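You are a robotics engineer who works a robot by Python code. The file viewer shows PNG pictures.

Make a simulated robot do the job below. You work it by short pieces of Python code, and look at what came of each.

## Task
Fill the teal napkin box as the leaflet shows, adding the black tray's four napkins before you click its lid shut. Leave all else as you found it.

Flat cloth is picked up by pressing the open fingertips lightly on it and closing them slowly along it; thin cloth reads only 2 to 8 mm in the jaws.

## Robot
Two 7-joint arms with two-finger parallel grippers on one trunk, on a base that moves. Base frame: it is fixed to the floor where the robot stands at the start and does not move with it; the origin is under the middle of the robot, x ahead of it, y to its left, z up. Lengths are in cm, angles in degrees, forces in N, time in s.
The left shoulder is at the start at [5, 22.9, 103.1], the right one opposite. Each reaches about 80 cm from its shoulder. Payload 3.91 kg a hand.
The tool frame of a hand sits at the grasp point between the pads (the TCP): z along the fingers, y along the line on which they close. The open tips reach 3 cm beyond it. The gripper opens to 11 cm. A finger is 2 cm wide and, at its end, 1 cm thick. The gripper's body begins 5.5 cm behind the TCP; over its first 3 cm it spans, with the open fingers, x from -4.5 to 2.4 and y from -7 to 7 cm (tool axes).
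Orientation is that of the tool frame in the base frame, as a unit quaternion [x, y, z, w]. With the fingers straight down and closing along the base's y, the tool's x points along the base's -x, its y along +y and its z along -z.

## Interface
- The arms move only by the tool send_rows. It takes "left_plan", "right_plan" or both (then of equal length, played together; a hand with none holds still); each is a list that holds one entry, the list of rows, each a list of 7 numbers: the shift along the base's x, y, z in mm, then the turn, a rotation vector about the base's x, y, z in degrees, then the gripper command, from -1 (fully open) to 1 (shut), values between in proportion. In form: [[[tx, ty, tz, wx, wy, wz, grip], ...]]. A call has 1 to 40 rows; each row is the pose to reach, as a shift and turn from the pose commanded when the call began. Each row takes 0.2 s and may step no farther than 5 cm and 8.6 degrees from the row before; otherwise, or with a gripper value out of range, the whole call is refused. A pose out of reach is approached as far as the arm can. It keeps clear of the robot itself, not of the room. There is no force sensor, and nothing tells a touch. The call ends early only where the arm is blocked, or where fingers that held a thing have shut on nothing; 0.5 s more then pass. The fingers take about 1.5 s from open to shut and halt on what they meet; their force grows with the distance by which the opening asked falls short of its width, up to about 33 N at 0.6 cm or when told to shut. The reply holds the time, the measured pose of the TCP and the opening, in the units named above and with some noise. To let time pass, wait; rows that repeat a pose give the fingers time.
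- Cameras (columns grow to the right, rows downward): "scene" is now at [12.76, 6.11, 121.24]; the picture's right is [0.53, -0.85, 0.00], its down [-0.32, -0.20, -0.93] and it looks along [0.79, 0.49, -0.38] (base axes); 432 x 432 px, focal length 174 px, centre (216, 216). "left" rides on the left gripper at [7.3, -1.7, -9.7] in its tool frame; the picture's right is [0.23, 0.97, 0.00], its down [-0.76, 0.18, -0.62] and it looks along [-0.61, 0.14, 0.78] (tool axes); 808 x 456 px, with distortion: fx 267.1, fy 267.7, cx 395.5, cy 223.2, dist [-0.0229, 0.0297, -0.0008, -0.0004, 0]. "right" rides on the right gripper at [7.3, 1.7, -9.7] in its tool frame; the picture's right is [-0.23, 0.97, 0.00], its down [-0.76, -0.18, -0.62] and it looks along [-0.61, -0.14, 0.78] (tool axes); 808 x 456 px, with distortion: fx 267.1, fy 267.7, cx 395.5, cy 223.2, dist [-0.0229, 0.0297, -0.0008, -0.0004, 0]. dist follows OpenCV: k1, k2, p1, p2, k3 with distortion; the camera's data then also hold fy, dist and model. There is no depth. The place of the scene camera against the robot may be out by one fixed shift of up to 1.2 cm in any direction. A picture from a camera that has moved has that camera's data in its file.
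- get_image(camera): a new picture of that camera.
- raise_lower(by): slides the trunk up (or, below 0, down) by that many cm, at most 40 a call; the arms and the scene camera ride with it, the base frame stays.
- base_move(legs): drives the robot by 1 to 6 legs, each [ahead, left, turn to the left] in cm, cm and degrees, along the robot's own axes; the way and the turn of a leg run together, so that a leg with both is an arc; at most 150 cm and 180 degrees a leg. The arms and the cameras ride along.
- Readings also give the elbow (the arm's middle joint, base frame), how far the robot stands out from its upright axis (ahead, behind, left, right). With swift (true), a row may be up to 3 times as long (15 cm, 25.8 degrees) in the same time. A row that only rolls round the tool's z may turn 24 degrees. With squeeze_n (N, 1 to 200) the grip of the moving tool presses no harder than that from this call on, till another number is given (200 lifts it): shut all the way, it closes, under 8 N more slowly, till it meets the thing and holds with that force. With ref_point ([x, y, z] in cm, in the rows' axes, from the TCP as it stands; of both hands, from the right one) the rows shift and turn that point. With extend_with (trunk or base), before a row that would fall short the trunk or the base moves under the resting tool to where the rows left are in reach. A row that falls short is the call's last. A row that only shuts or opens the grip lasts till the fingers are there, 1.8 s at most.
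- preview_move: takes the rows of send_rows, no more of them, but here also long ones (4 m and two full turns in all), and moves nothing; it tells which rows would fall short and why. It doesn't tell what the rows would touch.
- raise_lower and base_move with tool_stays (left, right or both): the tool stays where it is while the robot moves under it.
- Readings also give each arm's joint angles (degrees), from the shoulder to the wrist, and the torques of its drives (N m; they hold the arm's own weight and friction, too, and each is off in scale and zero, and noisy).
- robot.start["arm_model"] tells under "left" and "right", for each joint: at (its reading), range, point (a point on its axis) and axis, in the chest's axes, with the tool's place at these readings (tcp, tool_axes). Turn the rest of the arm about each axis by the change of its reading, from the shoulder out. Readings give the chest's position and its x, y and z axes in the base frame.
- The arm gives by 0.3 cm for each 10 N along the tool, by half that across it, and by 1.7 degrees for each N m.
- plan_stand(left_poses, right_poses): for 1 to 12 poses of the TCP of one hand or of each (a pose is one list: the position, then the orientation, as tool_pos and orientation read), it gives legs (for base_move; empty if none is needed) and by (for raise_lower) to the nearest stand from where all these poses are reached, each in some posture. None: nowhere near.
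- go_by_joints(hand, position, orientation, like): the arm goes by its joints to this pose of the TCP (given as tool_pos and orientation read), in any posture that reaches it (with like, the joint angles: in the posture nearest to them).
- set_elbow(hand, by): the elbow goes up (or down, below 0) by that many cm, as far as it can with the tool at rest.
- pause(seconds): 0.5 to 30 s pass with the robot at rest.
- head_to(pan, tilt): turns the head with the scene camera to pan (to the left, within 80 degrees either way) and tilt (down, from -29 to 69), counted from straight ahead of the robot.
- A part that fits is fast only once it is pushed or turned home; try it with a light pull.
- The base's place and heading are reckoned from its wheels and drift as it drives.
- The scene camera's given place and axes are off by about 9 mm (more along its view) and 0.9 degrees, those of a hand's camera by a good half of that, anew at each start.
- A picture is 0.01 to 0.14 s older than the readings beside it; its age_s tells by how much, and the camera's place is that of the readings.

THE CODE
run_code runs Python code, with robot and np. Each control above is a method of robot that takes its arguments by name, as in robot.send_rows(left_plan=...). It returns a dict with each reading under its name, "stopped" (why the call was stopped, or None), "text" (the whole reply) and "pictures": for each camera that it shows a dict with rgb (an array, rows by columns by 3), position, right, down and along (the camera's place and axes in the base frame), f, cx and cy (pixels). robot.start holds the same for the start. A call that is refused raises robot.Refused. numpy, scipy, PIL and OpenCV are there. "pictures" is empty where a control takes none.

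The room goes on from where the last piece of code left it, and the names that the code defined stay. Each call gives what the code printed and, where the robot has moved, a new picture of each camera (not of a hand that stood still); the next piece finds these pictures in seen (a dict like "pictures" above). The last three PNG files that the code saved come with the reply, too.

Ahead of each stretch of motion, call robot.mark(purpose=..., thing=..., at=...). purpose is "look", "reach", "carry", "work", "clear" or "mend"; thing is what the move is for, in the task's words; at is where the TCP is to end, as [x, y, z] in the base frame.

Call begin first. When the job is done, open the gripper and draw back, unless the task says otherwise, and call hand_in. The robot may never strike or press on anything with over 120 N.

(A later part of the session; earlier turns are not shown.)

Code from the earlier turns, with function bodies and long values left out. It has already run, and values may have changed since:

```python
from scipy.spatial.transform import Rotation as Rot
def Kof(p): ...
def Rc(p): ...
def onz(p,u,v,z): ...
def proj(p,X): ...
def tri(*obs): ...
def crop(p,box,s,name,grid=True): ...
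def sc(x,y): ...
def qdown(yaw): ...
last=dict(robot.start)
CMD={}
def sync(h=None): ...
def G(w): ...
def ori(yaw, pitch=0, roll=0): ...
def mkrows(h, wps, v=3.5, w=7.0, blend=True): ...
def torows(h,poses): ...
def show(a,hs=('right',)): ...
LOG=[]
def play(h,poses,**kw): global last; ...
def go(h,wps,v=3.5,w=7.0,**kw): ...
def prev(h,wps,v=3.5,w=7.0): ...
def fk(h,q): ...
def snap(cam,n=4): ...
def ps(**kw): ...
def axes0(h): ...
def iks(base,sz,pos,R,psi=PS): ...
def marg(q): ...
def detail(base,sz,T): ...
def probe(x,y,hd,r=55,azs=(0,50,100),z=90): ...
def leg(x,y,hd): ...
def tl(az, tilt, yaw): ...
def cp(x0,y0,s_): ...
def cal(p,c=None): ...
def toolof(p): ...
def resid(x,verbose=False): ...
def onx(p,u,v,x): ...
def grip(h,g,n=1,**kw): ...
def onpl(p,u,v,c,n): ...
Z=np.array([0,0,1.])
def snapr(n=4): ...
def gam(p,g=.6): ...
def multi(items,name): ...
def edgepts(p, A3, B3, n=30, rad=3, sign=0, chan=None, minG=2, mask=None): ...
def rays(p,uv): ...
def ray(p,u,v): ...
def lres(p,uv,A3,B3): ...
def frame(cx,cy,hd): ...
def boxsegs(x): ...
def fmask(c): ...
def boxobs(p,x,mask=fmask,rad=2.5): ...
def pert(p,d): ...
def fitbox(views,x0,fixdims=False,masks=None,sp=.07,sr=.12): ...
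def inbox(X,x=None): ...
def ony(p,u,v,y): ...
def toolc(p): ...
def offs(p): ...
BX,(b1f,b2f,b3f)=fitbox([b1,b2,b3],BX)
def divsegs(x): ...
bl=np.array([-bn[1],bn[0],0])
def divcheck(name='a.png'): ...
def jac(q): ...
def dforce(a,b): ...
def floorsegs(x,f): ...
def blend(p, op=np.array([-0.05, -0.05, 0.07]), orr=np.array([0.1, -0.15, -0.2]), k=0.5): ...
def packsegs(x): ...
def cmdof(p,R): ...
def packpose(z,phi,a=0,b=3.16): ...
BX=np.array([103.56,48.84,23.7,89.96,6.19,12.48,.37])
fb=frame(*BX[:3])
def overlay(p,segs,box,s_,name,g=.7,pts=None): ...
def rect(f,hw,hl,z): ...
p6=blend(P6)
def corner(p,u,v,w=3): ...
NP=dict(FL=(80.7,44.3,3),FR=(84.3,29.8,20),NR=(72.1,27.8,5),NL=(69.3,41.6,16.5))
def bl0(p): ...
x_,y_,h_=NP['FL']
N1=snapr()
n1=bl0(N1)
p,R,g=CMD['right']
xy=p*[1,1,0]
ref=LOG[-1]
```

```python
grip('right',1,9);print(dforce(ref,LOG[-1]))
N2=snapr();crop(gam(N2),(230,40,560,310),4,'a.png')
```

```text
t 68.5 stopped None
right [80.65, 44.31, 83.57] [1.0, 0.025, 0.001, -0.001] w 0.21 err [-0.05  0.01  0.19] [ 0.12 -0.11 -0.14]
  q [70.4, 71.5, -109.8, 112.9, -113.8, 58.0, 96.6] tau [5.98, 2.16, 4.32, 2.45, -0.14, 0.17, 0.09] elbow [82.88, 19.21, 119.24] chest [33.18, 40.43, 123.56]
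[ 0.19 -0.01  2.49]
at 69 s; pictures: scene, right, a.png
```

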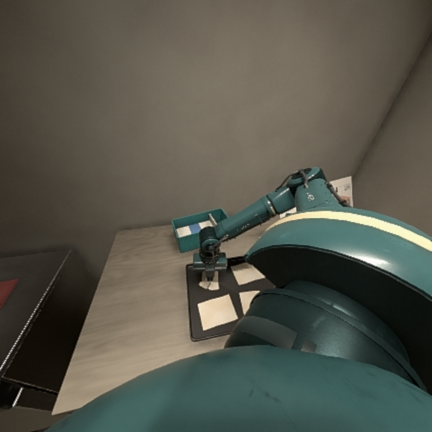

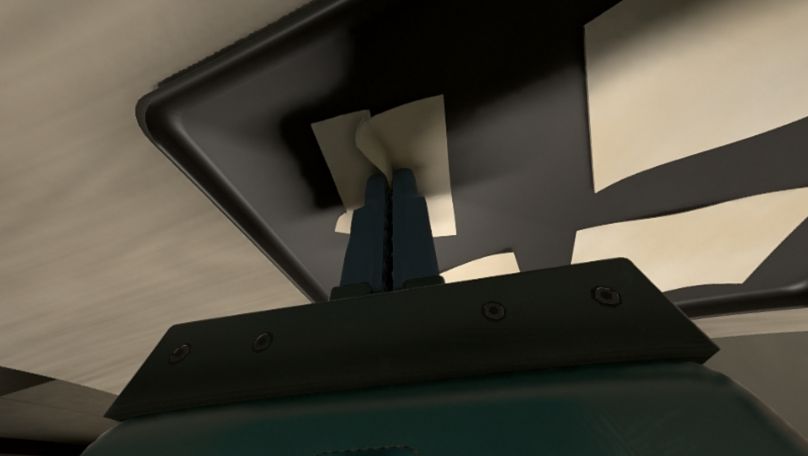

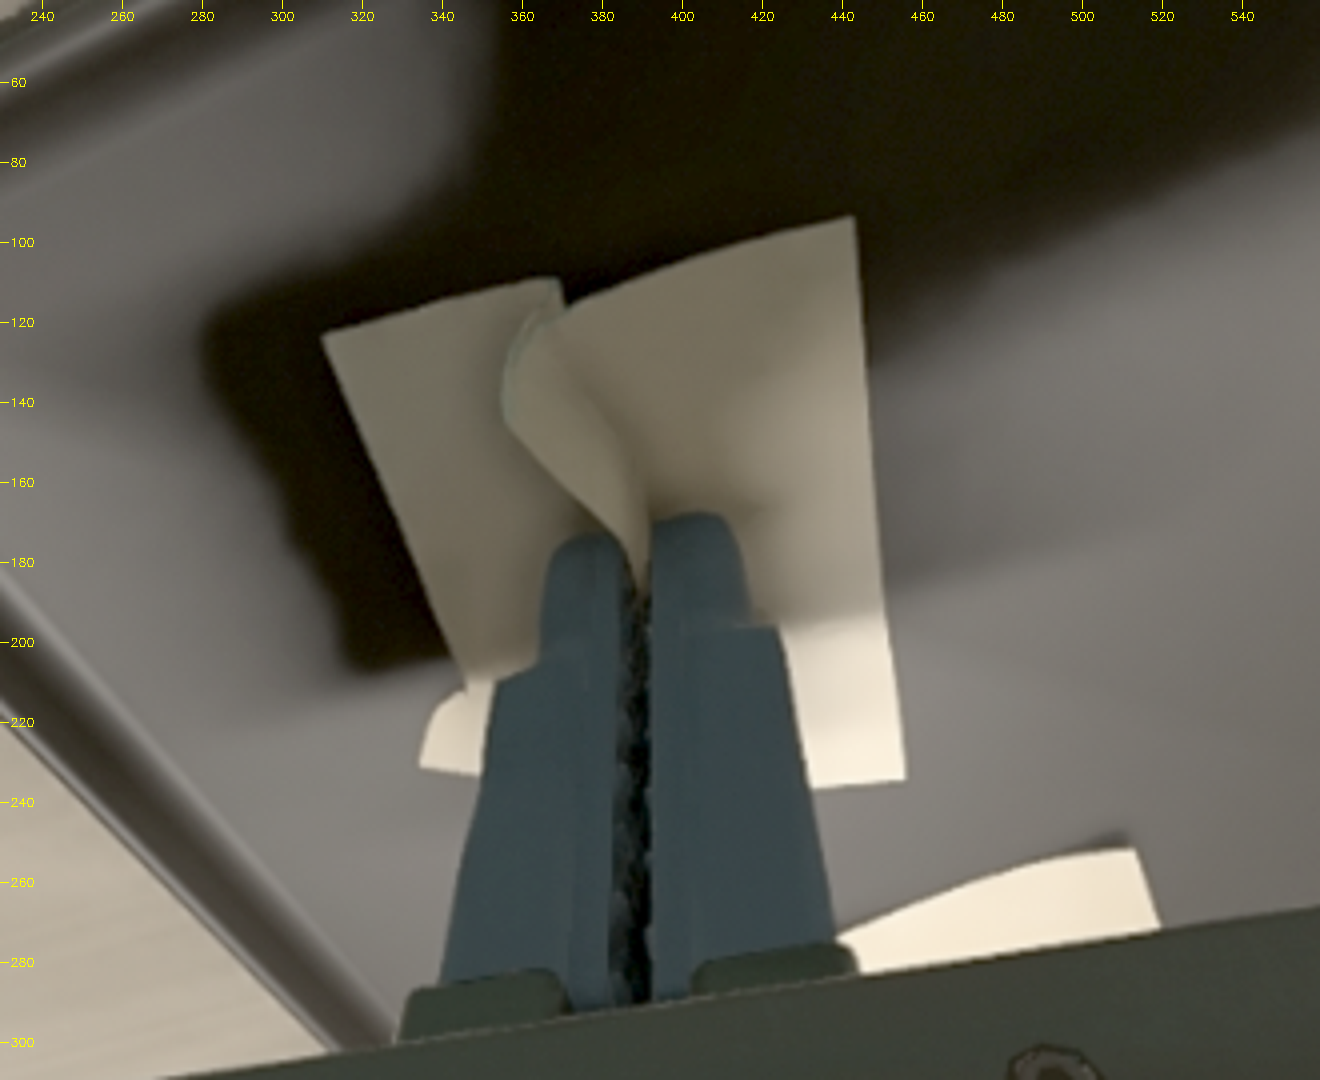

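```python
def smooth(h,wps,it=2):
    p0,r0,g0=CMD[h];L=[(p0,r0,g0)]
    for p,r_,g in wps: L.append((L[-1][0] if p is None else np.array(p,float),L[-1][1] if r_ is None else r_,L[-1][2] if g is None else g))
    def mix(A,B,a): return (A[0]+(B[0]-A[0])*a,Rot.from_rotvec((B[1]*A[1].inv()).as_rotvec()*a)*A[1],A[2]+(B[2]-A[2])*a)
    for _ in range(it):
        M=[L[0]]
        for i in range(len(L)-1):
            if i>0: M.append(mix(L[i],L[i+1],.25))
            if i<len(L)-2: M.append(mix(L[i],L[i+1],.75))
        L=M+[L[-1]]
    return L[1:]
robot.mark(purpose="carry",thing="napkin",at=fb(0,3.15,88.3).tolist())
p=CMD['right'][0]
go('right',smooth('right',[(p+5*Z,None,1),([87,46.5,98],ori(192),1),(fb(-1,3.15,98),ori(203),1),(fb(0,3.15,95),ori(203.7),1)]),v=3)
N3=snapr()
```

```text
t 71.5 stopped None
right [102.29, 51.73, 94.99] [0.979, 0.203, 0.0, 0.003] w 0.21 err [-0.    0.01 -0.01] [-0.34 -0.07 -0.27]
  q [82.6, 55.9, -96.8, 63.4, -88.2, 76.7, 34.3] tau [11.58, 1.11, 5.75, 0.72, -0.21, 0.07, 0.09] elbow [85.04, 28.17, 120.79] chest [33.2, 40.43, 123.51]
at 72 s; pictures: scene, right
```

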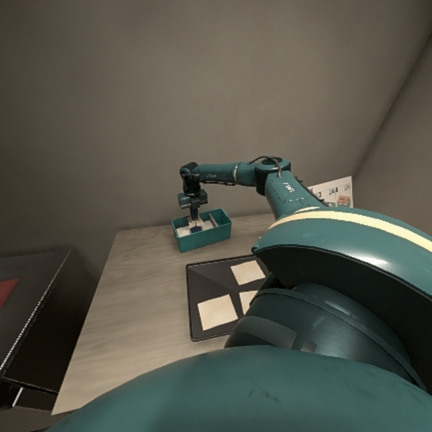

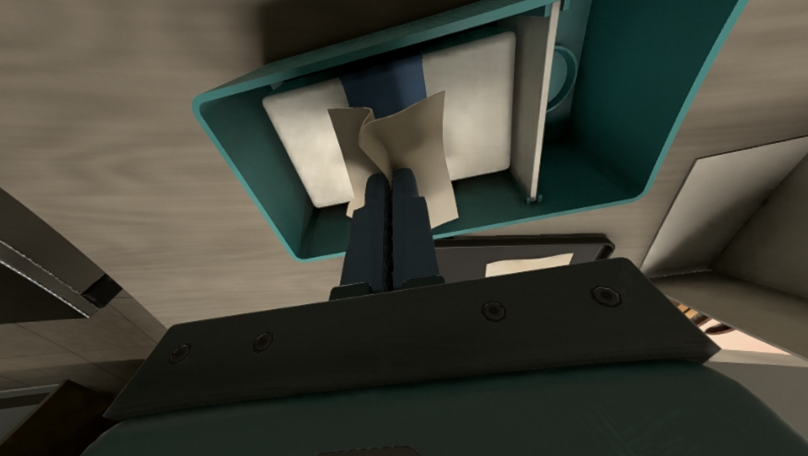

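```python
ref=LOG[-1];p,R,g=CMD['right'];xy=p*[1,1,0]
play('right',[(xy+z*Z,R,1) for z in(94,92.2,90.4,89.1,88.4,88.1)]);print(dforce(ref,LOG[-1]))
robot.mark(purpose="clear",thing="napkin",at=(xy+95*Z).tolist())
grip('right',G(5.5),1)
N4=snapr()
```

```text
t 73.0 stopped None
right [102.23, 51.86, 88.56] [0.978, 0.207, 0.002, 0.002] w 0.21 err [-0.06  0.14  0.46] [-0.18 -0.27  0.2 ]
  q [75.0, 51.9, -96.9, 56.7, -87.7, 69.3, 31.4] tau [8.3, 0.48, 3.75, 0.78, -0.15, -0.07, 0.05] elbow [84.59, 29.85, 118.13] chest [33.1, 40.35, 123.52]
[-0.37 -0.59  7.62]
t 74.2 stopped None
right [102.26, 51.9, 88.55] [0.979, 0.206, 0.0, -0.002] w 5.48 err [-0.03  0.18  0.45] [0.22 0.05 0.07]
  q [74.9, 51.8, -96.7, 56.5, -87.4, 69.3, 31.2] tau [8.29, 2.75, 3.2, 0.27, -0.26, 0.31, 0.1] elbow [84.41, 29.71, 118.11] chest [33.12, 40.37, 123.51]
at 74 s; pictures: scene, right
```

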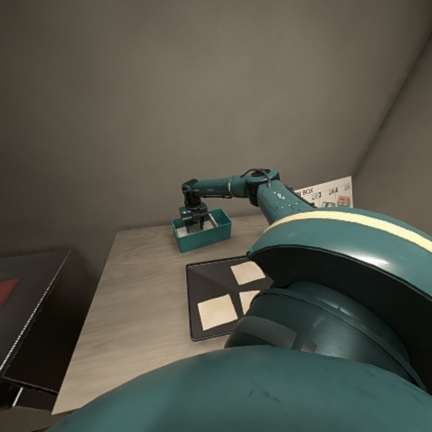

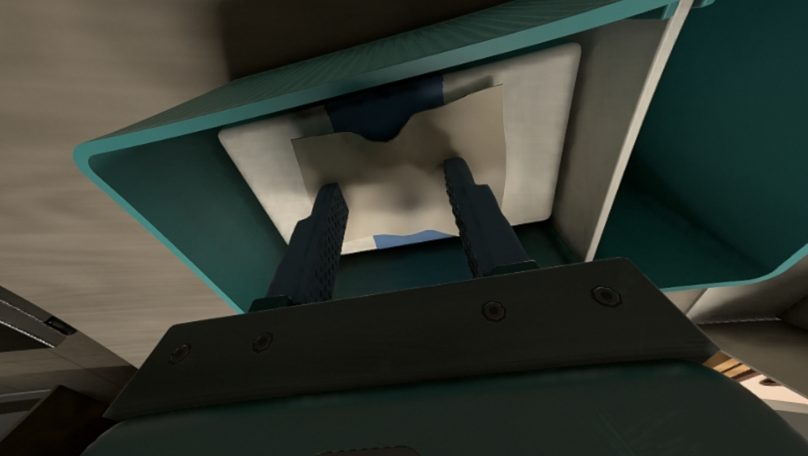

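```python
play('right',[(xy+88.3*Z,R,G(6.7)),(xy+88.4*Z,R,G(6.7)),(xy+88.6*Z,R,G(6.7))]+[(xy+z*Z,R,G(6.7)) for z in(90,92.5,94.5)])
N5=snapr();crop(gam(N5),(180,0,620,280),3,'a.png')
```

```text
t 75.9 stopped None
right [102.2, 51.63, 94.56] [0.979, 0.206, 0.001, -0.002] w 6.68 err [-0.09 -0.09  0.06] [ 0.25 -0.07  0.07]
  q [82.9, 55.9, -98.3, 63.2, -87.1, 75.3, 33.6] tau [11.61, 0.24, 6.19, 0.02, -0.09, 0.26, 0.05] elbow [84.82, 28.54, 120.68] chest [33.18, 40.37, 123.64]
at 76 s; pictures: scene, right, a.png
```

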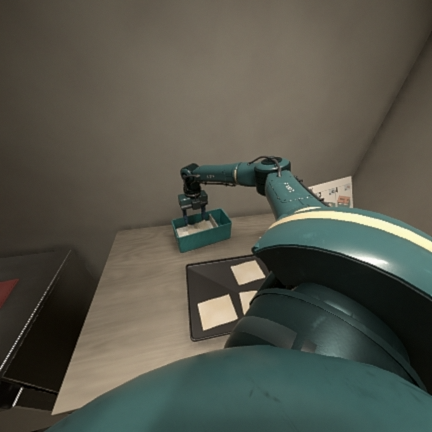

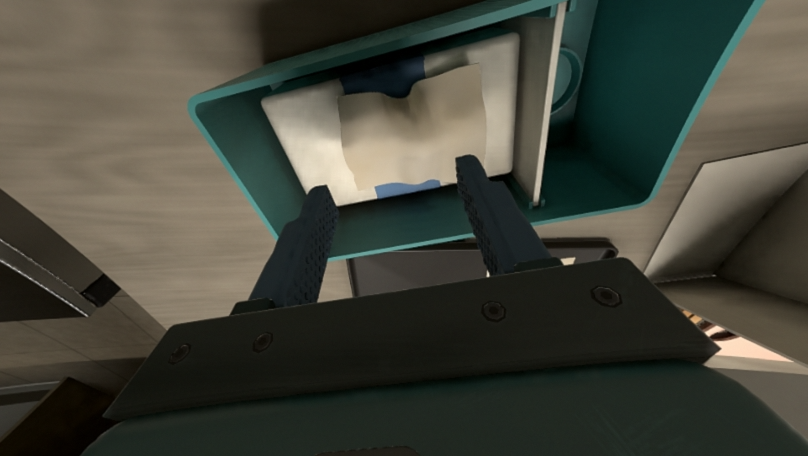

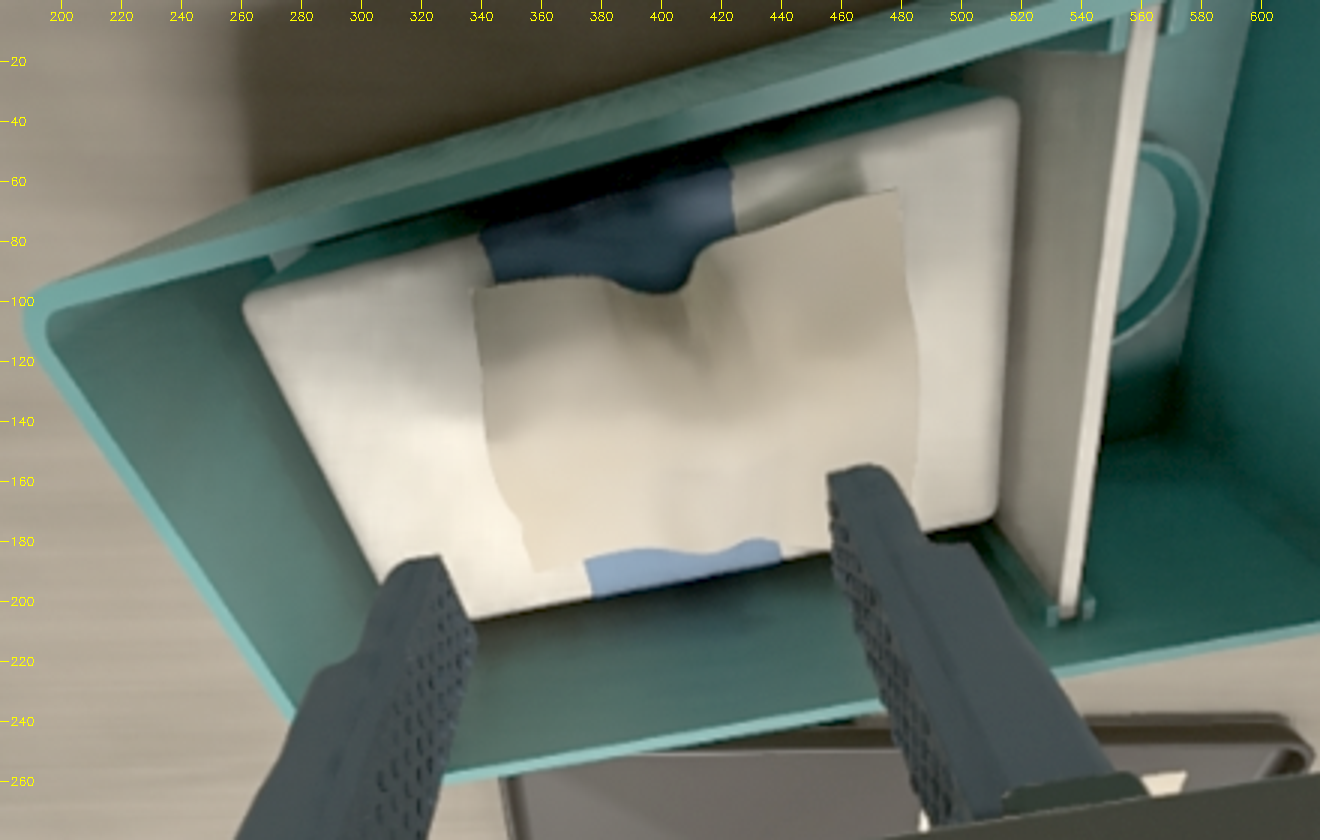

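```python
NP.update(FR=(84.3,29.9,19),NR=(72.3,28,5.5),NL=(69.3,41.6,17))
def reachnap(k,w_=4.8,via=None):
    x_,y_,h_=NP[k];t=np.array([x_,y_,0]);p=CMD['right'][0];d=t-p*[1,1,0];d/=np.linalg.norm(d)
    robot.mark(purpose="reach",thing="napkin",at=[x_,y_,83.4])
    wp=smooth('right',[(p*[1,1,0]+d*15+95*Z,ori((h_+23.7)/2+180),G(w_)),(t-d*1+87*Z,ori(h_+180),None),(t+84.6*Z,None,None)])
    a=robot.preview_move(right_plan=[torows('right',mkrows('right',wp))]);print(a['text']);assert 'every row' in a['text']
    a=go('right',wp);assert not a['stopped'];ref=LOG[-1];R,g=CMD['right'][1:]
    play('right',[(t+z*Z,R,g) for z in(84,83.6,83.38)]);F_=dforce(ref,LOG[-1]);print(F_);return F_
reachnap('FR')
```

```text
every row is in reach
t 78.6 stopped None
right [84.23, 29.93, 84.61] [0.986, 0.166, 0.002, 0.0] w 4.92 err [-0.07  0.03  0.01] [ 0.04 -0.23  0.11]
  q [65.7, 95.9, -109.7, 115.1, -109.9, 49.7, 57.0] tau [2.52, 4.67, 4.77, 1.7, -0.22, 0.08, 0.1] elbow [76.82, 8.4, 123.71] chest [33.18, 40.38, 123.65]
t 79.8 stopped None
right [84.25, 29.83, 83.51] [0.986, 0.166, 0.004, 0.0] w 4.84 err [-0.05 -0.07  0.13] [ 0.08 -0.45  0.11]
  q [64.6, 94.3, -110.4, 113.4, -110.5, 47.7, 57.8] tau [1.84, 4.5, 4.04, 1.77, -0.1, 0.15, 0.03] elbow [77.52, 8.81, 123.09] chest [33.15, 40.38, 123.65]
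[0.79 0.22 2.09]
at 80 s; pictures: scene, right
```

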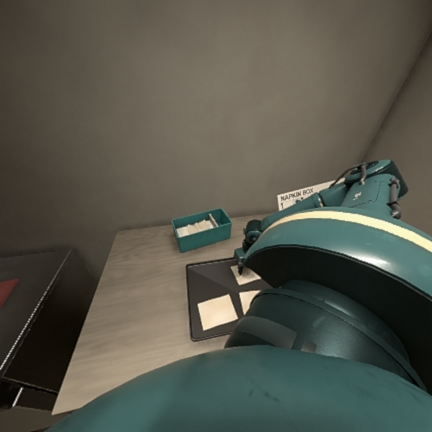

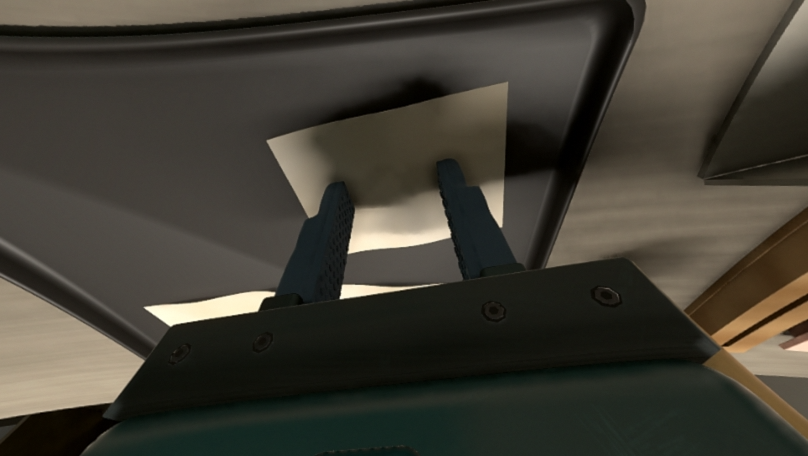

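```python
def carrynap(k,b=3.15):
    h_=NP[k][2];robot.mark(purpose="carry",thing="napkin",at=fb(0,b,88.8).tolist())
    p=CMD['right'][0];t=fb(0,b,0);d=t-p*[1,1,0];d/=np.linalg.norm(d)
    wp=smooth('right',[(p+3.5*Z+d*.7,None,1),(t-16*d+97.5*Z,ori((h_+23.7)/2+180),1),(t-d+97*Z,ori(203.7),1),(t+94*Z,None,1)])
    a=robot.preview_move(right_plan=[torows('right',mkrows('right',wp,3.2))]);print(a['text']);assert 'every row' in a['text']
    go('right',wp,v=3.2)
grip('right',1,7)
if last['right_grip_width']>.12: carrynap('FR')
```

```text
t 83.3 stopped None
right [84.24, 29.85, 83.51] [0.986, 0.166, 0.004, 0.0] w 0.2 err [-0.06 -0.05  0.13] [ 0.08 -0.45  0.11]
  q [64.3, 94.3, -110.1, 113.4, -110.5, 47.7, 57.8] tau [2.32, 3.51, 4.19, 1.82, -0.16, 0.14, 0.14] elbow [77.53, 8.91, 123.13] chest [33.15, 40.37, 123.64]
every row is in reach
t 86.3 stopped None
right [102.34, 51.75, 94.05] [0.979, 0.204, -0.001, 0.0] w 0.2 err [0.05 0.03 0.05] [-0.02  0.11 -0.16]
  q [81.1, 55.3, -96.1, 62.2, -88.3, 76.0, 33.5] tau [11.7, 1.4, 5.7, 1.01, -0.22, 0.05, 0.11] elbow [84.73, 28.4, 120.07] chest [33.18, 40.36, 123.6]
at 86 s; pictures: scene, right
```

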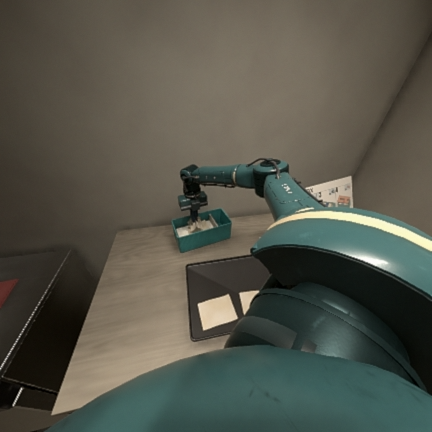

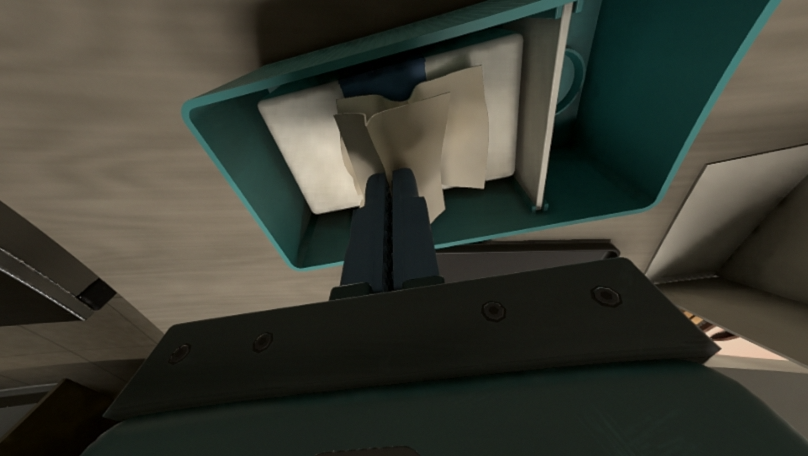

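```python
def laynap(zc,w_=6.2):
    ref=LOG[-1];p,R,g=CMD['right'];xy=p*[1,1,0]
    play('right',[(xy+z*Z,R,1) for z in(93,91.4,zc+1.2,zc+.4,zc)]);print(dforce(ref,LOG[-1]))
    robot.mark(purpose="clear",thing="napkin",at=(xy+94.5*Z).tolist())
    play('right',[(xy+zc*Z,R,G(w_))]+[(xy+z*Z,R,G(w_)) for z in(zc+.4,zc+1.8,93,94.5)])
    p=snapr();crop(gam(p),(180,0,620,280),3,'a.png');return p
N6=laynap(88.8)
```

```text
t 87.8 stopped None
right [102.26, 51.73, 88.84] [0.979, 0.203, -0.001, 0.0] w 0.2 err [-0.03  0.01  0.04] [-0.02  0.11 -0.27]
  q [75.1, 52.2, -96.3, 57.2, -88.0, 70.1, 31.6] tau [11.59, 1.6, 5.43, 0.46, -0.22, 0.14, 0.11] elbow [84.63, 29.78, 117.85] chest [33.18, 40.37, 123.6]
[-0.18  0.67 -0.  ]
t 90.7 stopped None
right [102.32, 51.64, 94.69] [0.979, 0.203, 0.0, 0.0] w 6.22 err [ 0.03 -0.08  0.19] [-0.   -0.   -0.27]
  q [81.1, 55.8, -95.0, 63.1, -88.9, 76.8, 33.9] tau [11.39, 0.33, 6.02, 0.33, -0.06, 0.28, 0.06] elbow [84.95, 28.26, 120.54] chest [33.18, 40.37, 123.6]
at 91 s; pictures: scene, right, a.png
```

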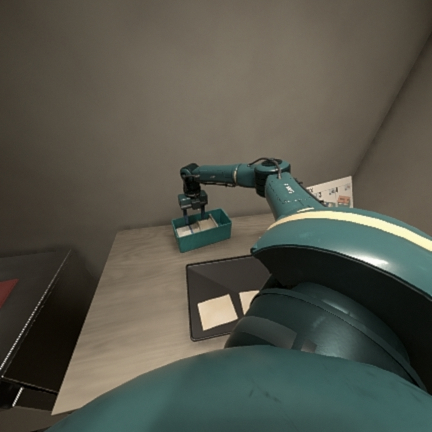

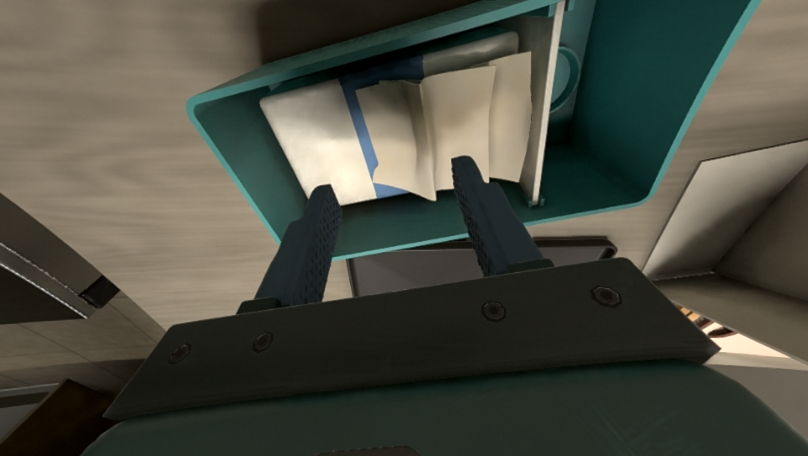

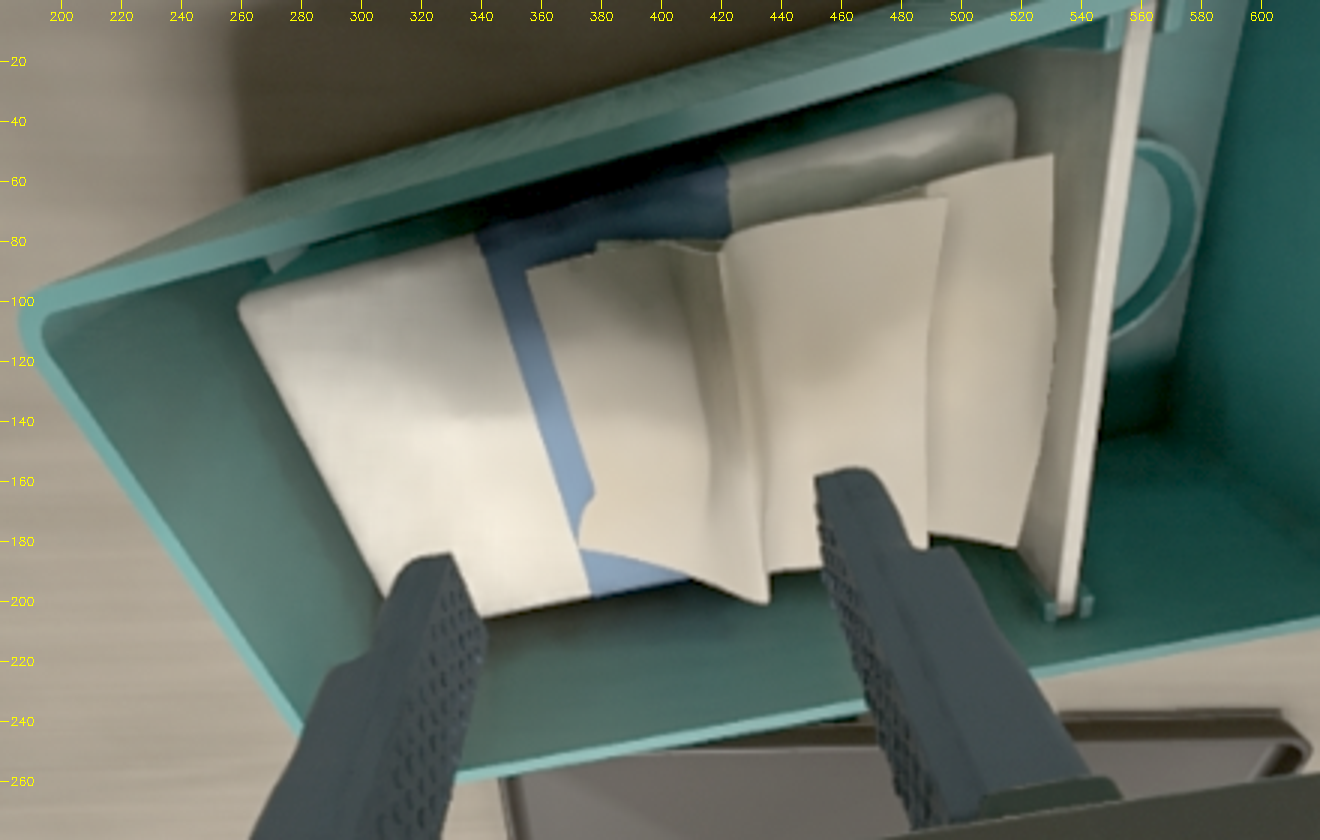

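```python
F_=reachnap('NL',4.6)
```

```text
every row is in reach
t 93.5 stopped None
right [69.22, 41.54, 84.65] [0.989, 0.148, 0.0, -0.001] w 4.62 err [-0.08 -0.06  0.05] [0.11 0.02 0.02]
  q [63.8, 72.1, -112.2, 133.5, -131.8, 64.2, 106.2] tau [4.69, 2.86, 3.73, 4.16, -0.12, 0.11, 0.09] elbow [82.4, 18.32, 117.68] chest [33.19, 40.38, 123.61]
t 94.2 stopped None
right [69.33, 41.49, 83.6] [0.989, 0.148, 0.0, -0.001] w 4.62 err [ 0.03 -0.11  0.22] [0.11 0.02 0.02]
  q [62.4, 70.9, -112.4, 131.7, -133.0, 62.9, 106.5] tau [4.36, 2.01, 3.57, 3.44, 0.02, 0.17, 0.04] elbow [82.34, 18.92, 117.38] chest [33.15, 40.38, 123.62]
[0.12 0.15 3.27]
at 94 s; pictures: scene, right
```

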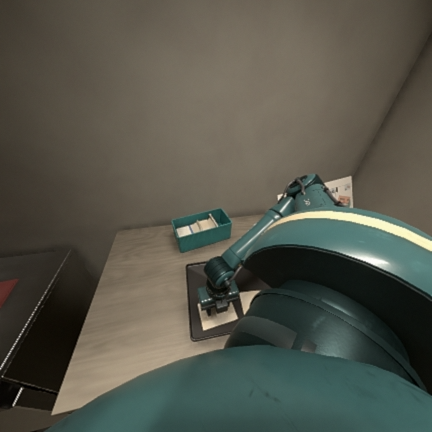

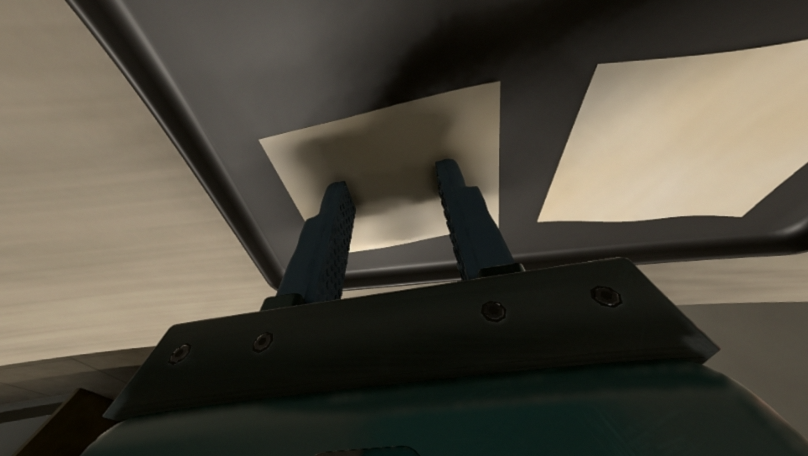

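```python
grip('right',1,6)
if last['right_grip_width']>.12: carrynap('NL',6.6)
```

```text
t 97.0 stopped None
right [69.29, 41.53, 83.6] [0.989, 0.149, 0.003, 0.001] w 0.21 err [-0.01 -0.07  0.22] [-0.06 -0.36  0.14]
  q [62.3, 70.7, -112.4, 131.8, -133.4, 63.4, 106.9] tau [4.18, 2.32, 3.38, 3.72, -0.08, 0.2, 0.07] elbow [82.71, 19.29, 117.5] chest [33.16, 40.37, 123.61]
every row is in reach
t 100.3 stopped None
right [100.84, 54.92, 93.9] [0.978, 0.207, 0.002, 0.0] w 0.21 err [-0.07  0.04 -0.1 ] [ 0.05 -0.22  0.2 ]
  q [80.4, 51.7, -94.7, 62.2, -89.6, 76.2, 36.9] tau [12.52, 1.39, 5.6, 0.76, -0.2, 0.08, 0.1] elbow [84.66, 30.6, 119.99] chest [33.18, 40.38, 123.63]
at 100 s; pictures: scene, right
```

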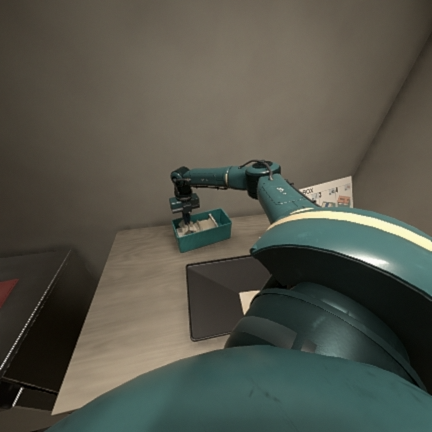

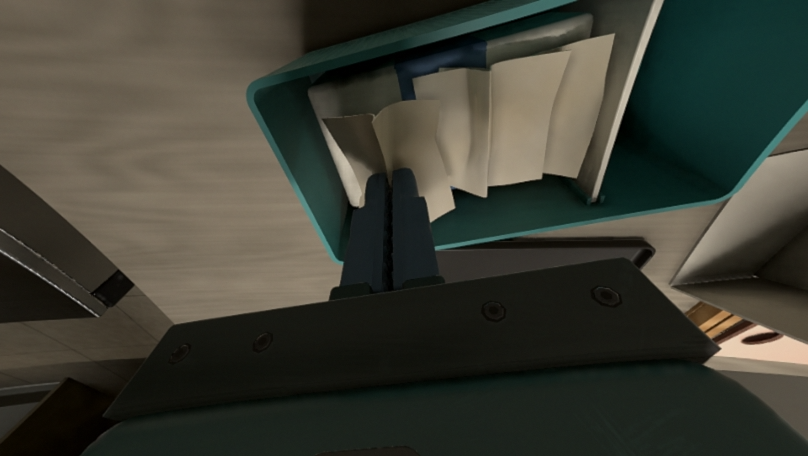

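```python
N6b=snapr()
N7=laynap(88.42,5.0)
```

```text
t 101.7 stopped None
right [100.76, 54.84, 88.69] [0.979, 0.206, 0.003, -0.001] w 0.21 err [-0.15 -0.04  0.27] [ 0.18 -0.31  0.07]
  q [74.5, 48.7, -95.0, 57.0, -89.7, 70.2, 35.0] tau [11.13, 0.9, 5.16, 0.24, -0.16, 0.08, 0.01] elbow [84.26, 31.61, 117.57] chest [33.15, 40.36, 123.63]
[-0.3   0.02  2.74]
t 103.9 stopped None
right [100.73, 54.8, 94.65] [0.978, 0.207, 0.002, 0.001] w 4.98 err [-0.18 -0.08  0.15] [-0.07 -0.25  0.2 ]
  q [81.9, 52.0, -96.3, 62.6, -88.9, 76.4, 37.1] tau [11.9, 0.13, 5.83, 0.07, -0.09, 0.15, 0.02] elbow [84.76, 30.13, 120.26] chest [33.11, 40.41, 123.57]
at 104 s; pictures: scene, right, a.png
```

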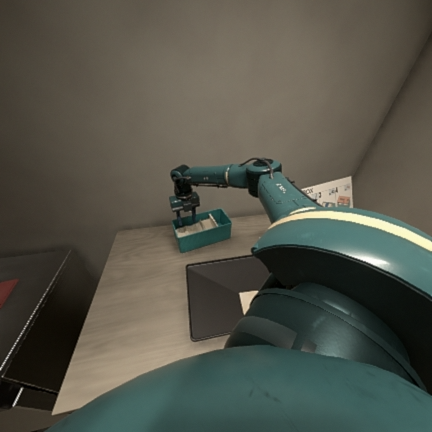

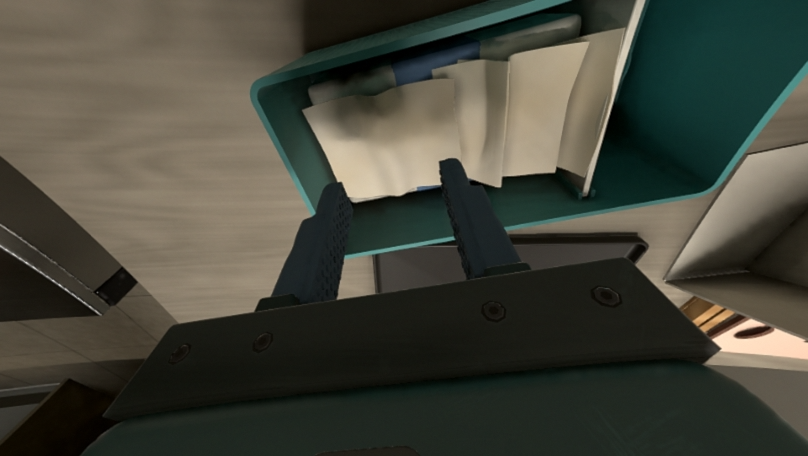

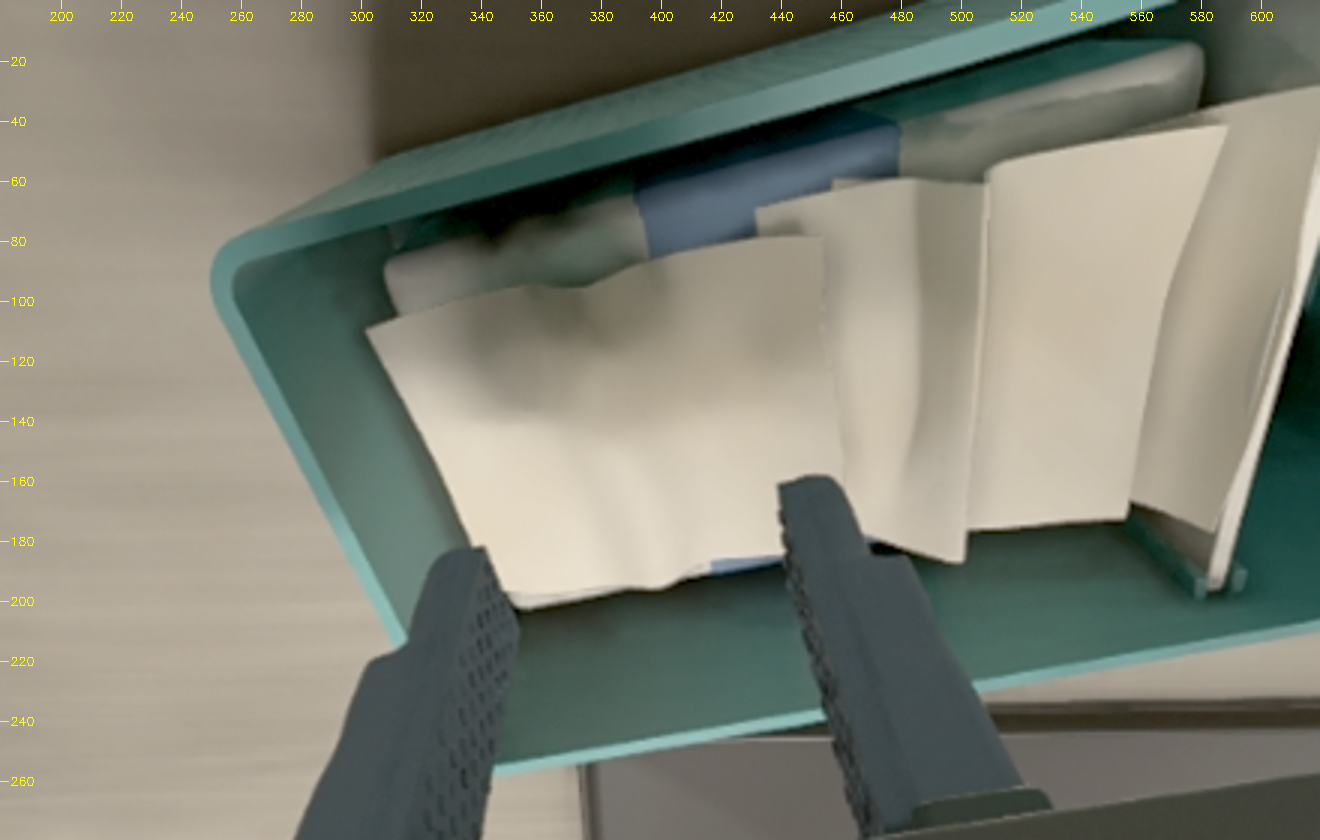

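```python
F_=reachnap('NR',4.4)
```

```text
every row is in reach
t 107.4 stopped None
right [72.12, 28.03, 84.65] [0.999, 0.049, 0.001, -0.001] w 4.4 err [-0.18  0.03  0.05] [ 0.12 -0.11  0.12]
  q [64.6, 101.3, -123.3, 135.1, -136.1, 48.7, 94.8] tau [0.96, 3.16, 3.34, 3.47, -0.01, 0.27, 0.05] elbow [74.81, 6.4, 124.28] chest [33.14, 40.31, 123.6]
t 108.4 stopped None
right [72.37, 28.09, 83.47] [0.999, 0.049, 0.001, -0.001] w 4.4 err [0.07 0.09 0.09] [ 0.12 -0.11  0.12]
  q [64.1, 98.9, -124.6, 133.2, -137.9, 47.4, 97.1] tau [0.06, 3.97, 2.84, 2.92, -0.01, -0.02, 0.04] elbow [75.42, 7.21, 124.07] chest [33.12, 40.32, 123.61]
[ 0.24 -0.81  5.14]
at 108 s; pictures: scene, right
```

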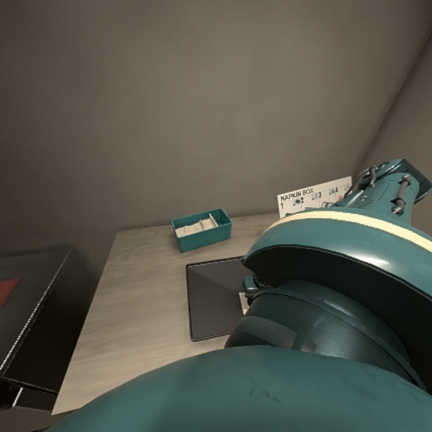

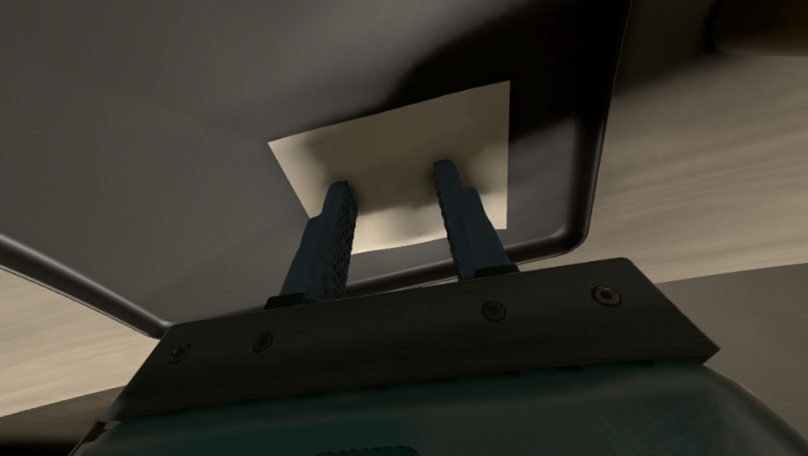

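```python
grip('right',1,6)
if last['right_grip_width']>.12: carrynap('NR',3.4)
N8=snapr();crop(gam(N8),(180,0,620,280),3.5,'a.png')
```

```text
t 111.0 stopped None
right [72.28, 28.08, 83.48] [0.999, 0.048, 0.0, -0.001] w 0.23 err [-0.02  0.08  0.1 ] [0.11 0.01 0.  ]
  q [64.2, 98.8, -124.4, 133.1, -137.4, 47.4, 96.9] tau [0.53, 3.1, 2.65, 3.34, -0.15, 0.13, 0.16] elbow [75.76, 7.25, 124.01] chest [33.12, 40.32, 123.6]
every row is in reach
t 114.6 stopped None
right [102.3, 52.01, 94.06] [0.979, 0.205, 0.0, -0.001] w 0.23 err [0.11 0.06 0.06] [ 0.11  0.02 -0.05]
  q [79.1, 55.2, -92.6, 62.3, -90.1, 76.8, 33.7] tau [12.05, 1.67, 5.92, 1.1, -0.12, 0.2, 0.08] elbow [84.72, 28.42, 119.9] chest [33.19, 40.29, 123.68]
at 115 s; pictures: scene, right, a.png
```

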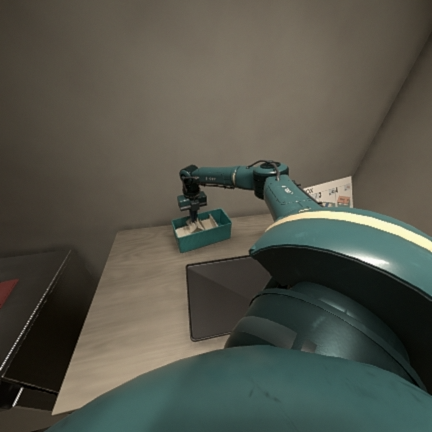

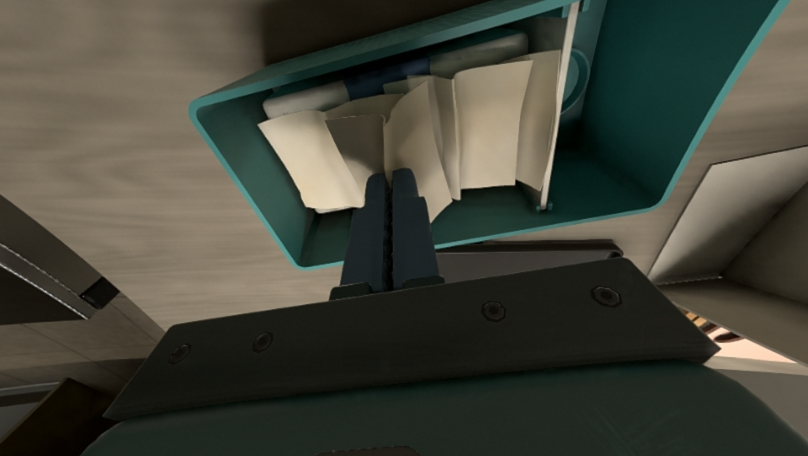

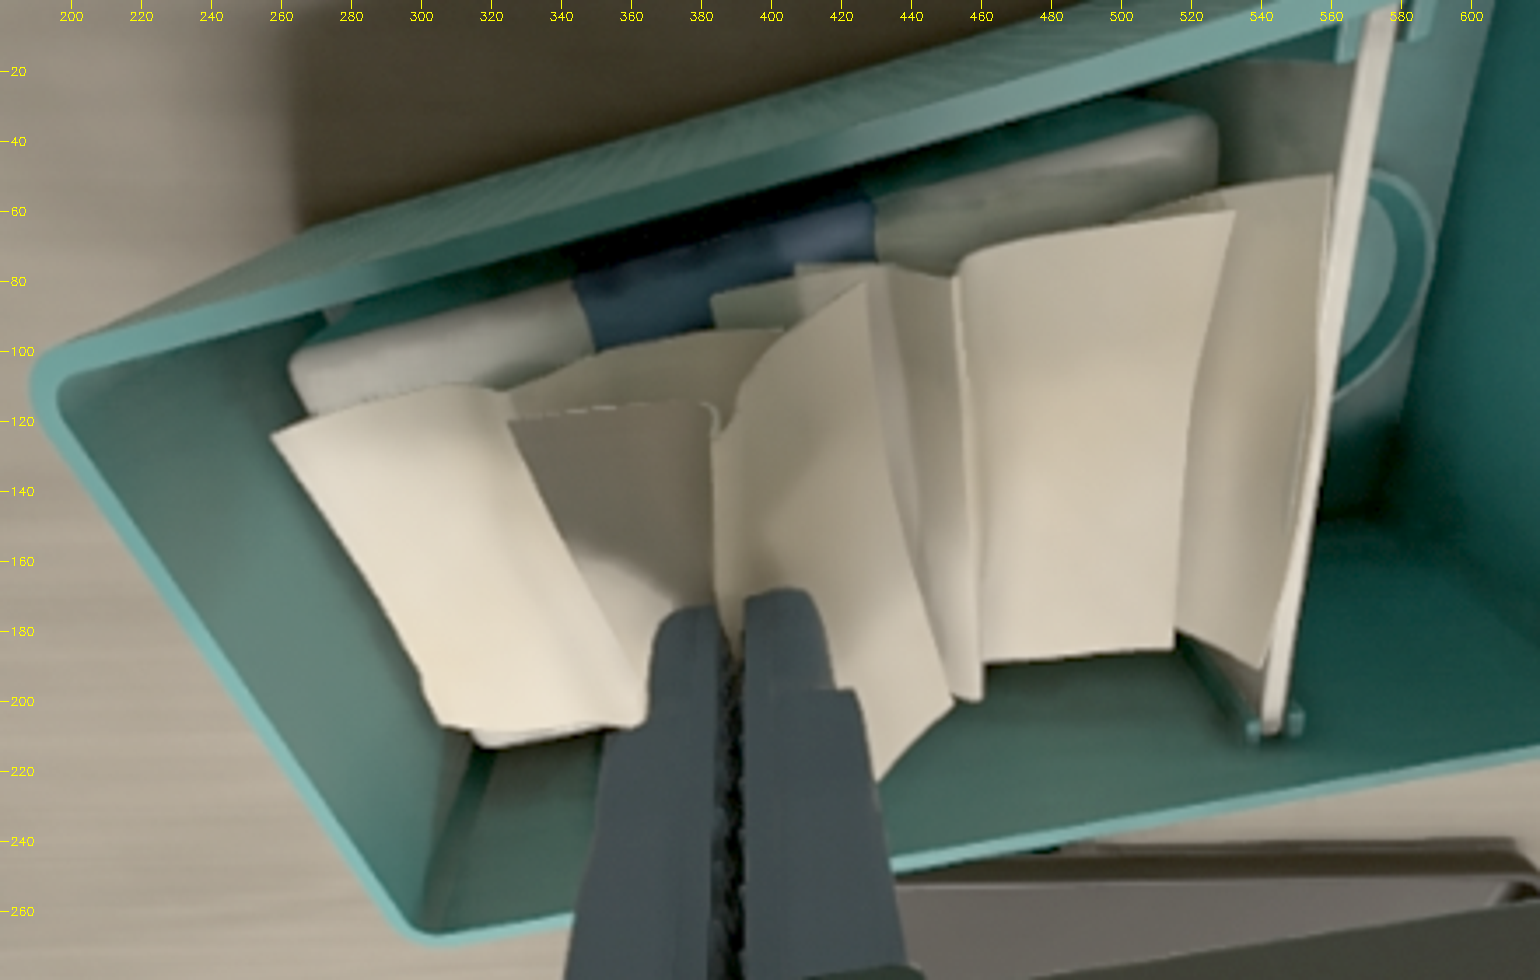

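```python
n7=bl0(N7);n8=bl0(N8);A=cp(180,0,3);B=cp(180,0,3.5)
_,(n7f,n8f)=fitbox([n7,n8],BX,True,masks=[lambda c:(c[1]>150 and 270<c[0]<540)]*2);print(_)
for nm,a_,b_ in(('ridge far',(987,183),(954,276)),('ridge near',(965,563),(982,700)),('nap1 corner',(1215,531),(1261,668)),('nap2 corner',(1227,126),(1235,211)),('nap2 left',(755,209),(711,295)),('nap3 left',(365,330),(271,436)),('nap3 right',(822,237),(785,329)),('band',(634,179),(572,279))):
    X,e=tri((n7f,*A(*a_)),(n8f,*B(*b_)));print(nm,inbox(X,_),e)
```

```text
[-0.01 -0.05  0.09 -0.11  0.03  0.02] [(4, 0.02), (15, 0.08), (12, 0.17), (6, 0.13), (17, 0.02), (17, 0.01), (12, 0.01), (7, -0.17)]
[ 0.01  0.05  0.06 -0.02  0.07 -0.02] [(10, 0.14), (26, 0.01), (8, 0.41), (22, 0.09), (22, 0.07), (26, -0.06), (8, 0.22), (20, -0.1)]
[103.55  48.78  23.94  89.96   6.19  12.48   0.37]
ridge far [ 3.84 -0.64 87.84] [0.01, 0.01]
ridge near [-4.18 -0.49 87.52] [0.02, 0.02]
nap1 corner [-3.99 -5.58 88.49] [0.01, 0.01]
nap2 corner [ 3.5  -5.13 86.82] [0.01, 0.01]
nap2 left [ 3.98  3.17 85.48] [0.02, 0.02]
nap3 left [ 3.59 11.88 85.57] [0.01, 0.01]
nap3 right [ 3.33  2.01 86.29] [0.02, 0.02]
band [ 4.92  5.44 85.59] [0.11, 0.11]
at 115 s; pictures: none, as the robot has not moved
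```

```python
ref=LOG[-1];p,R,g=CMD['right'];xy=fb(.2,3.7,0);zc=88.75
play('right',[(xy+z*Z,R,1) for z in(93,91.4,zc+1.2,zc+.4,zc)]);print(dforce(ref,LOG[-1]))
robot.mark(purpose="clear",thing="napkin",at=fb(0,5,96).tolist())
play('right',[(xy+zc*Z+bl*(w_-.2)/2,R,G(w_)) for w_ in(1.3,2.1,2.9,3.7,4.5)]+[(xy+z*Z+bl*2.15,R,G(4.5)) for z in(zc+.15,zc+.5,zc+1.8,93)]+[(fb(0.2,5,95),tl(23.7,3,203.7),G(4.5)),(fb(0.2,4.2,96),tl(23.7,5,203.7),G(4.5))])
N9=snapr();crop(gam(N9),(180,0,780,280),2.7,'a.png')
```

```text
t 116.0 stopped None
right [102.21, 52.42, 88.76] [0.979, 0.204, 0.0, -0.001] w 0.23 err [-0.05  0.11  0.01] [ 0.11  0.02 -0.16]
  q [73.3, 51.2, -92.8, 55.9, -89.8, 71.0, 31.5] tau [11.83, 1.75, 5.23, 0.49, -0.17, 0.17, 0.1] elbow [84.36, 30.3, 117.41] chest [33.2, 40.29, 123.68]
[-0.74  0.31  1.06]
t 119.2 stopped None
right [102.02, 52.85, 96.03] [0.978, 0.204, 0.041, -0.009] w 4.45 err [-0.03  0.08  0.03] [-0.03  0.19 -0.13]
  q [82.4, 57.6, -94.6, 68.8, -92.9, 74.6, 38.7] tau [11.15, 1.02, 6.01, 0.94, -0.22, 0.06, 0.14] elbow [84.84, 27.02, 121.12] chest [33.14, 40.34, 123.56]
at 119 s; pictures: scene, right, a.png
```

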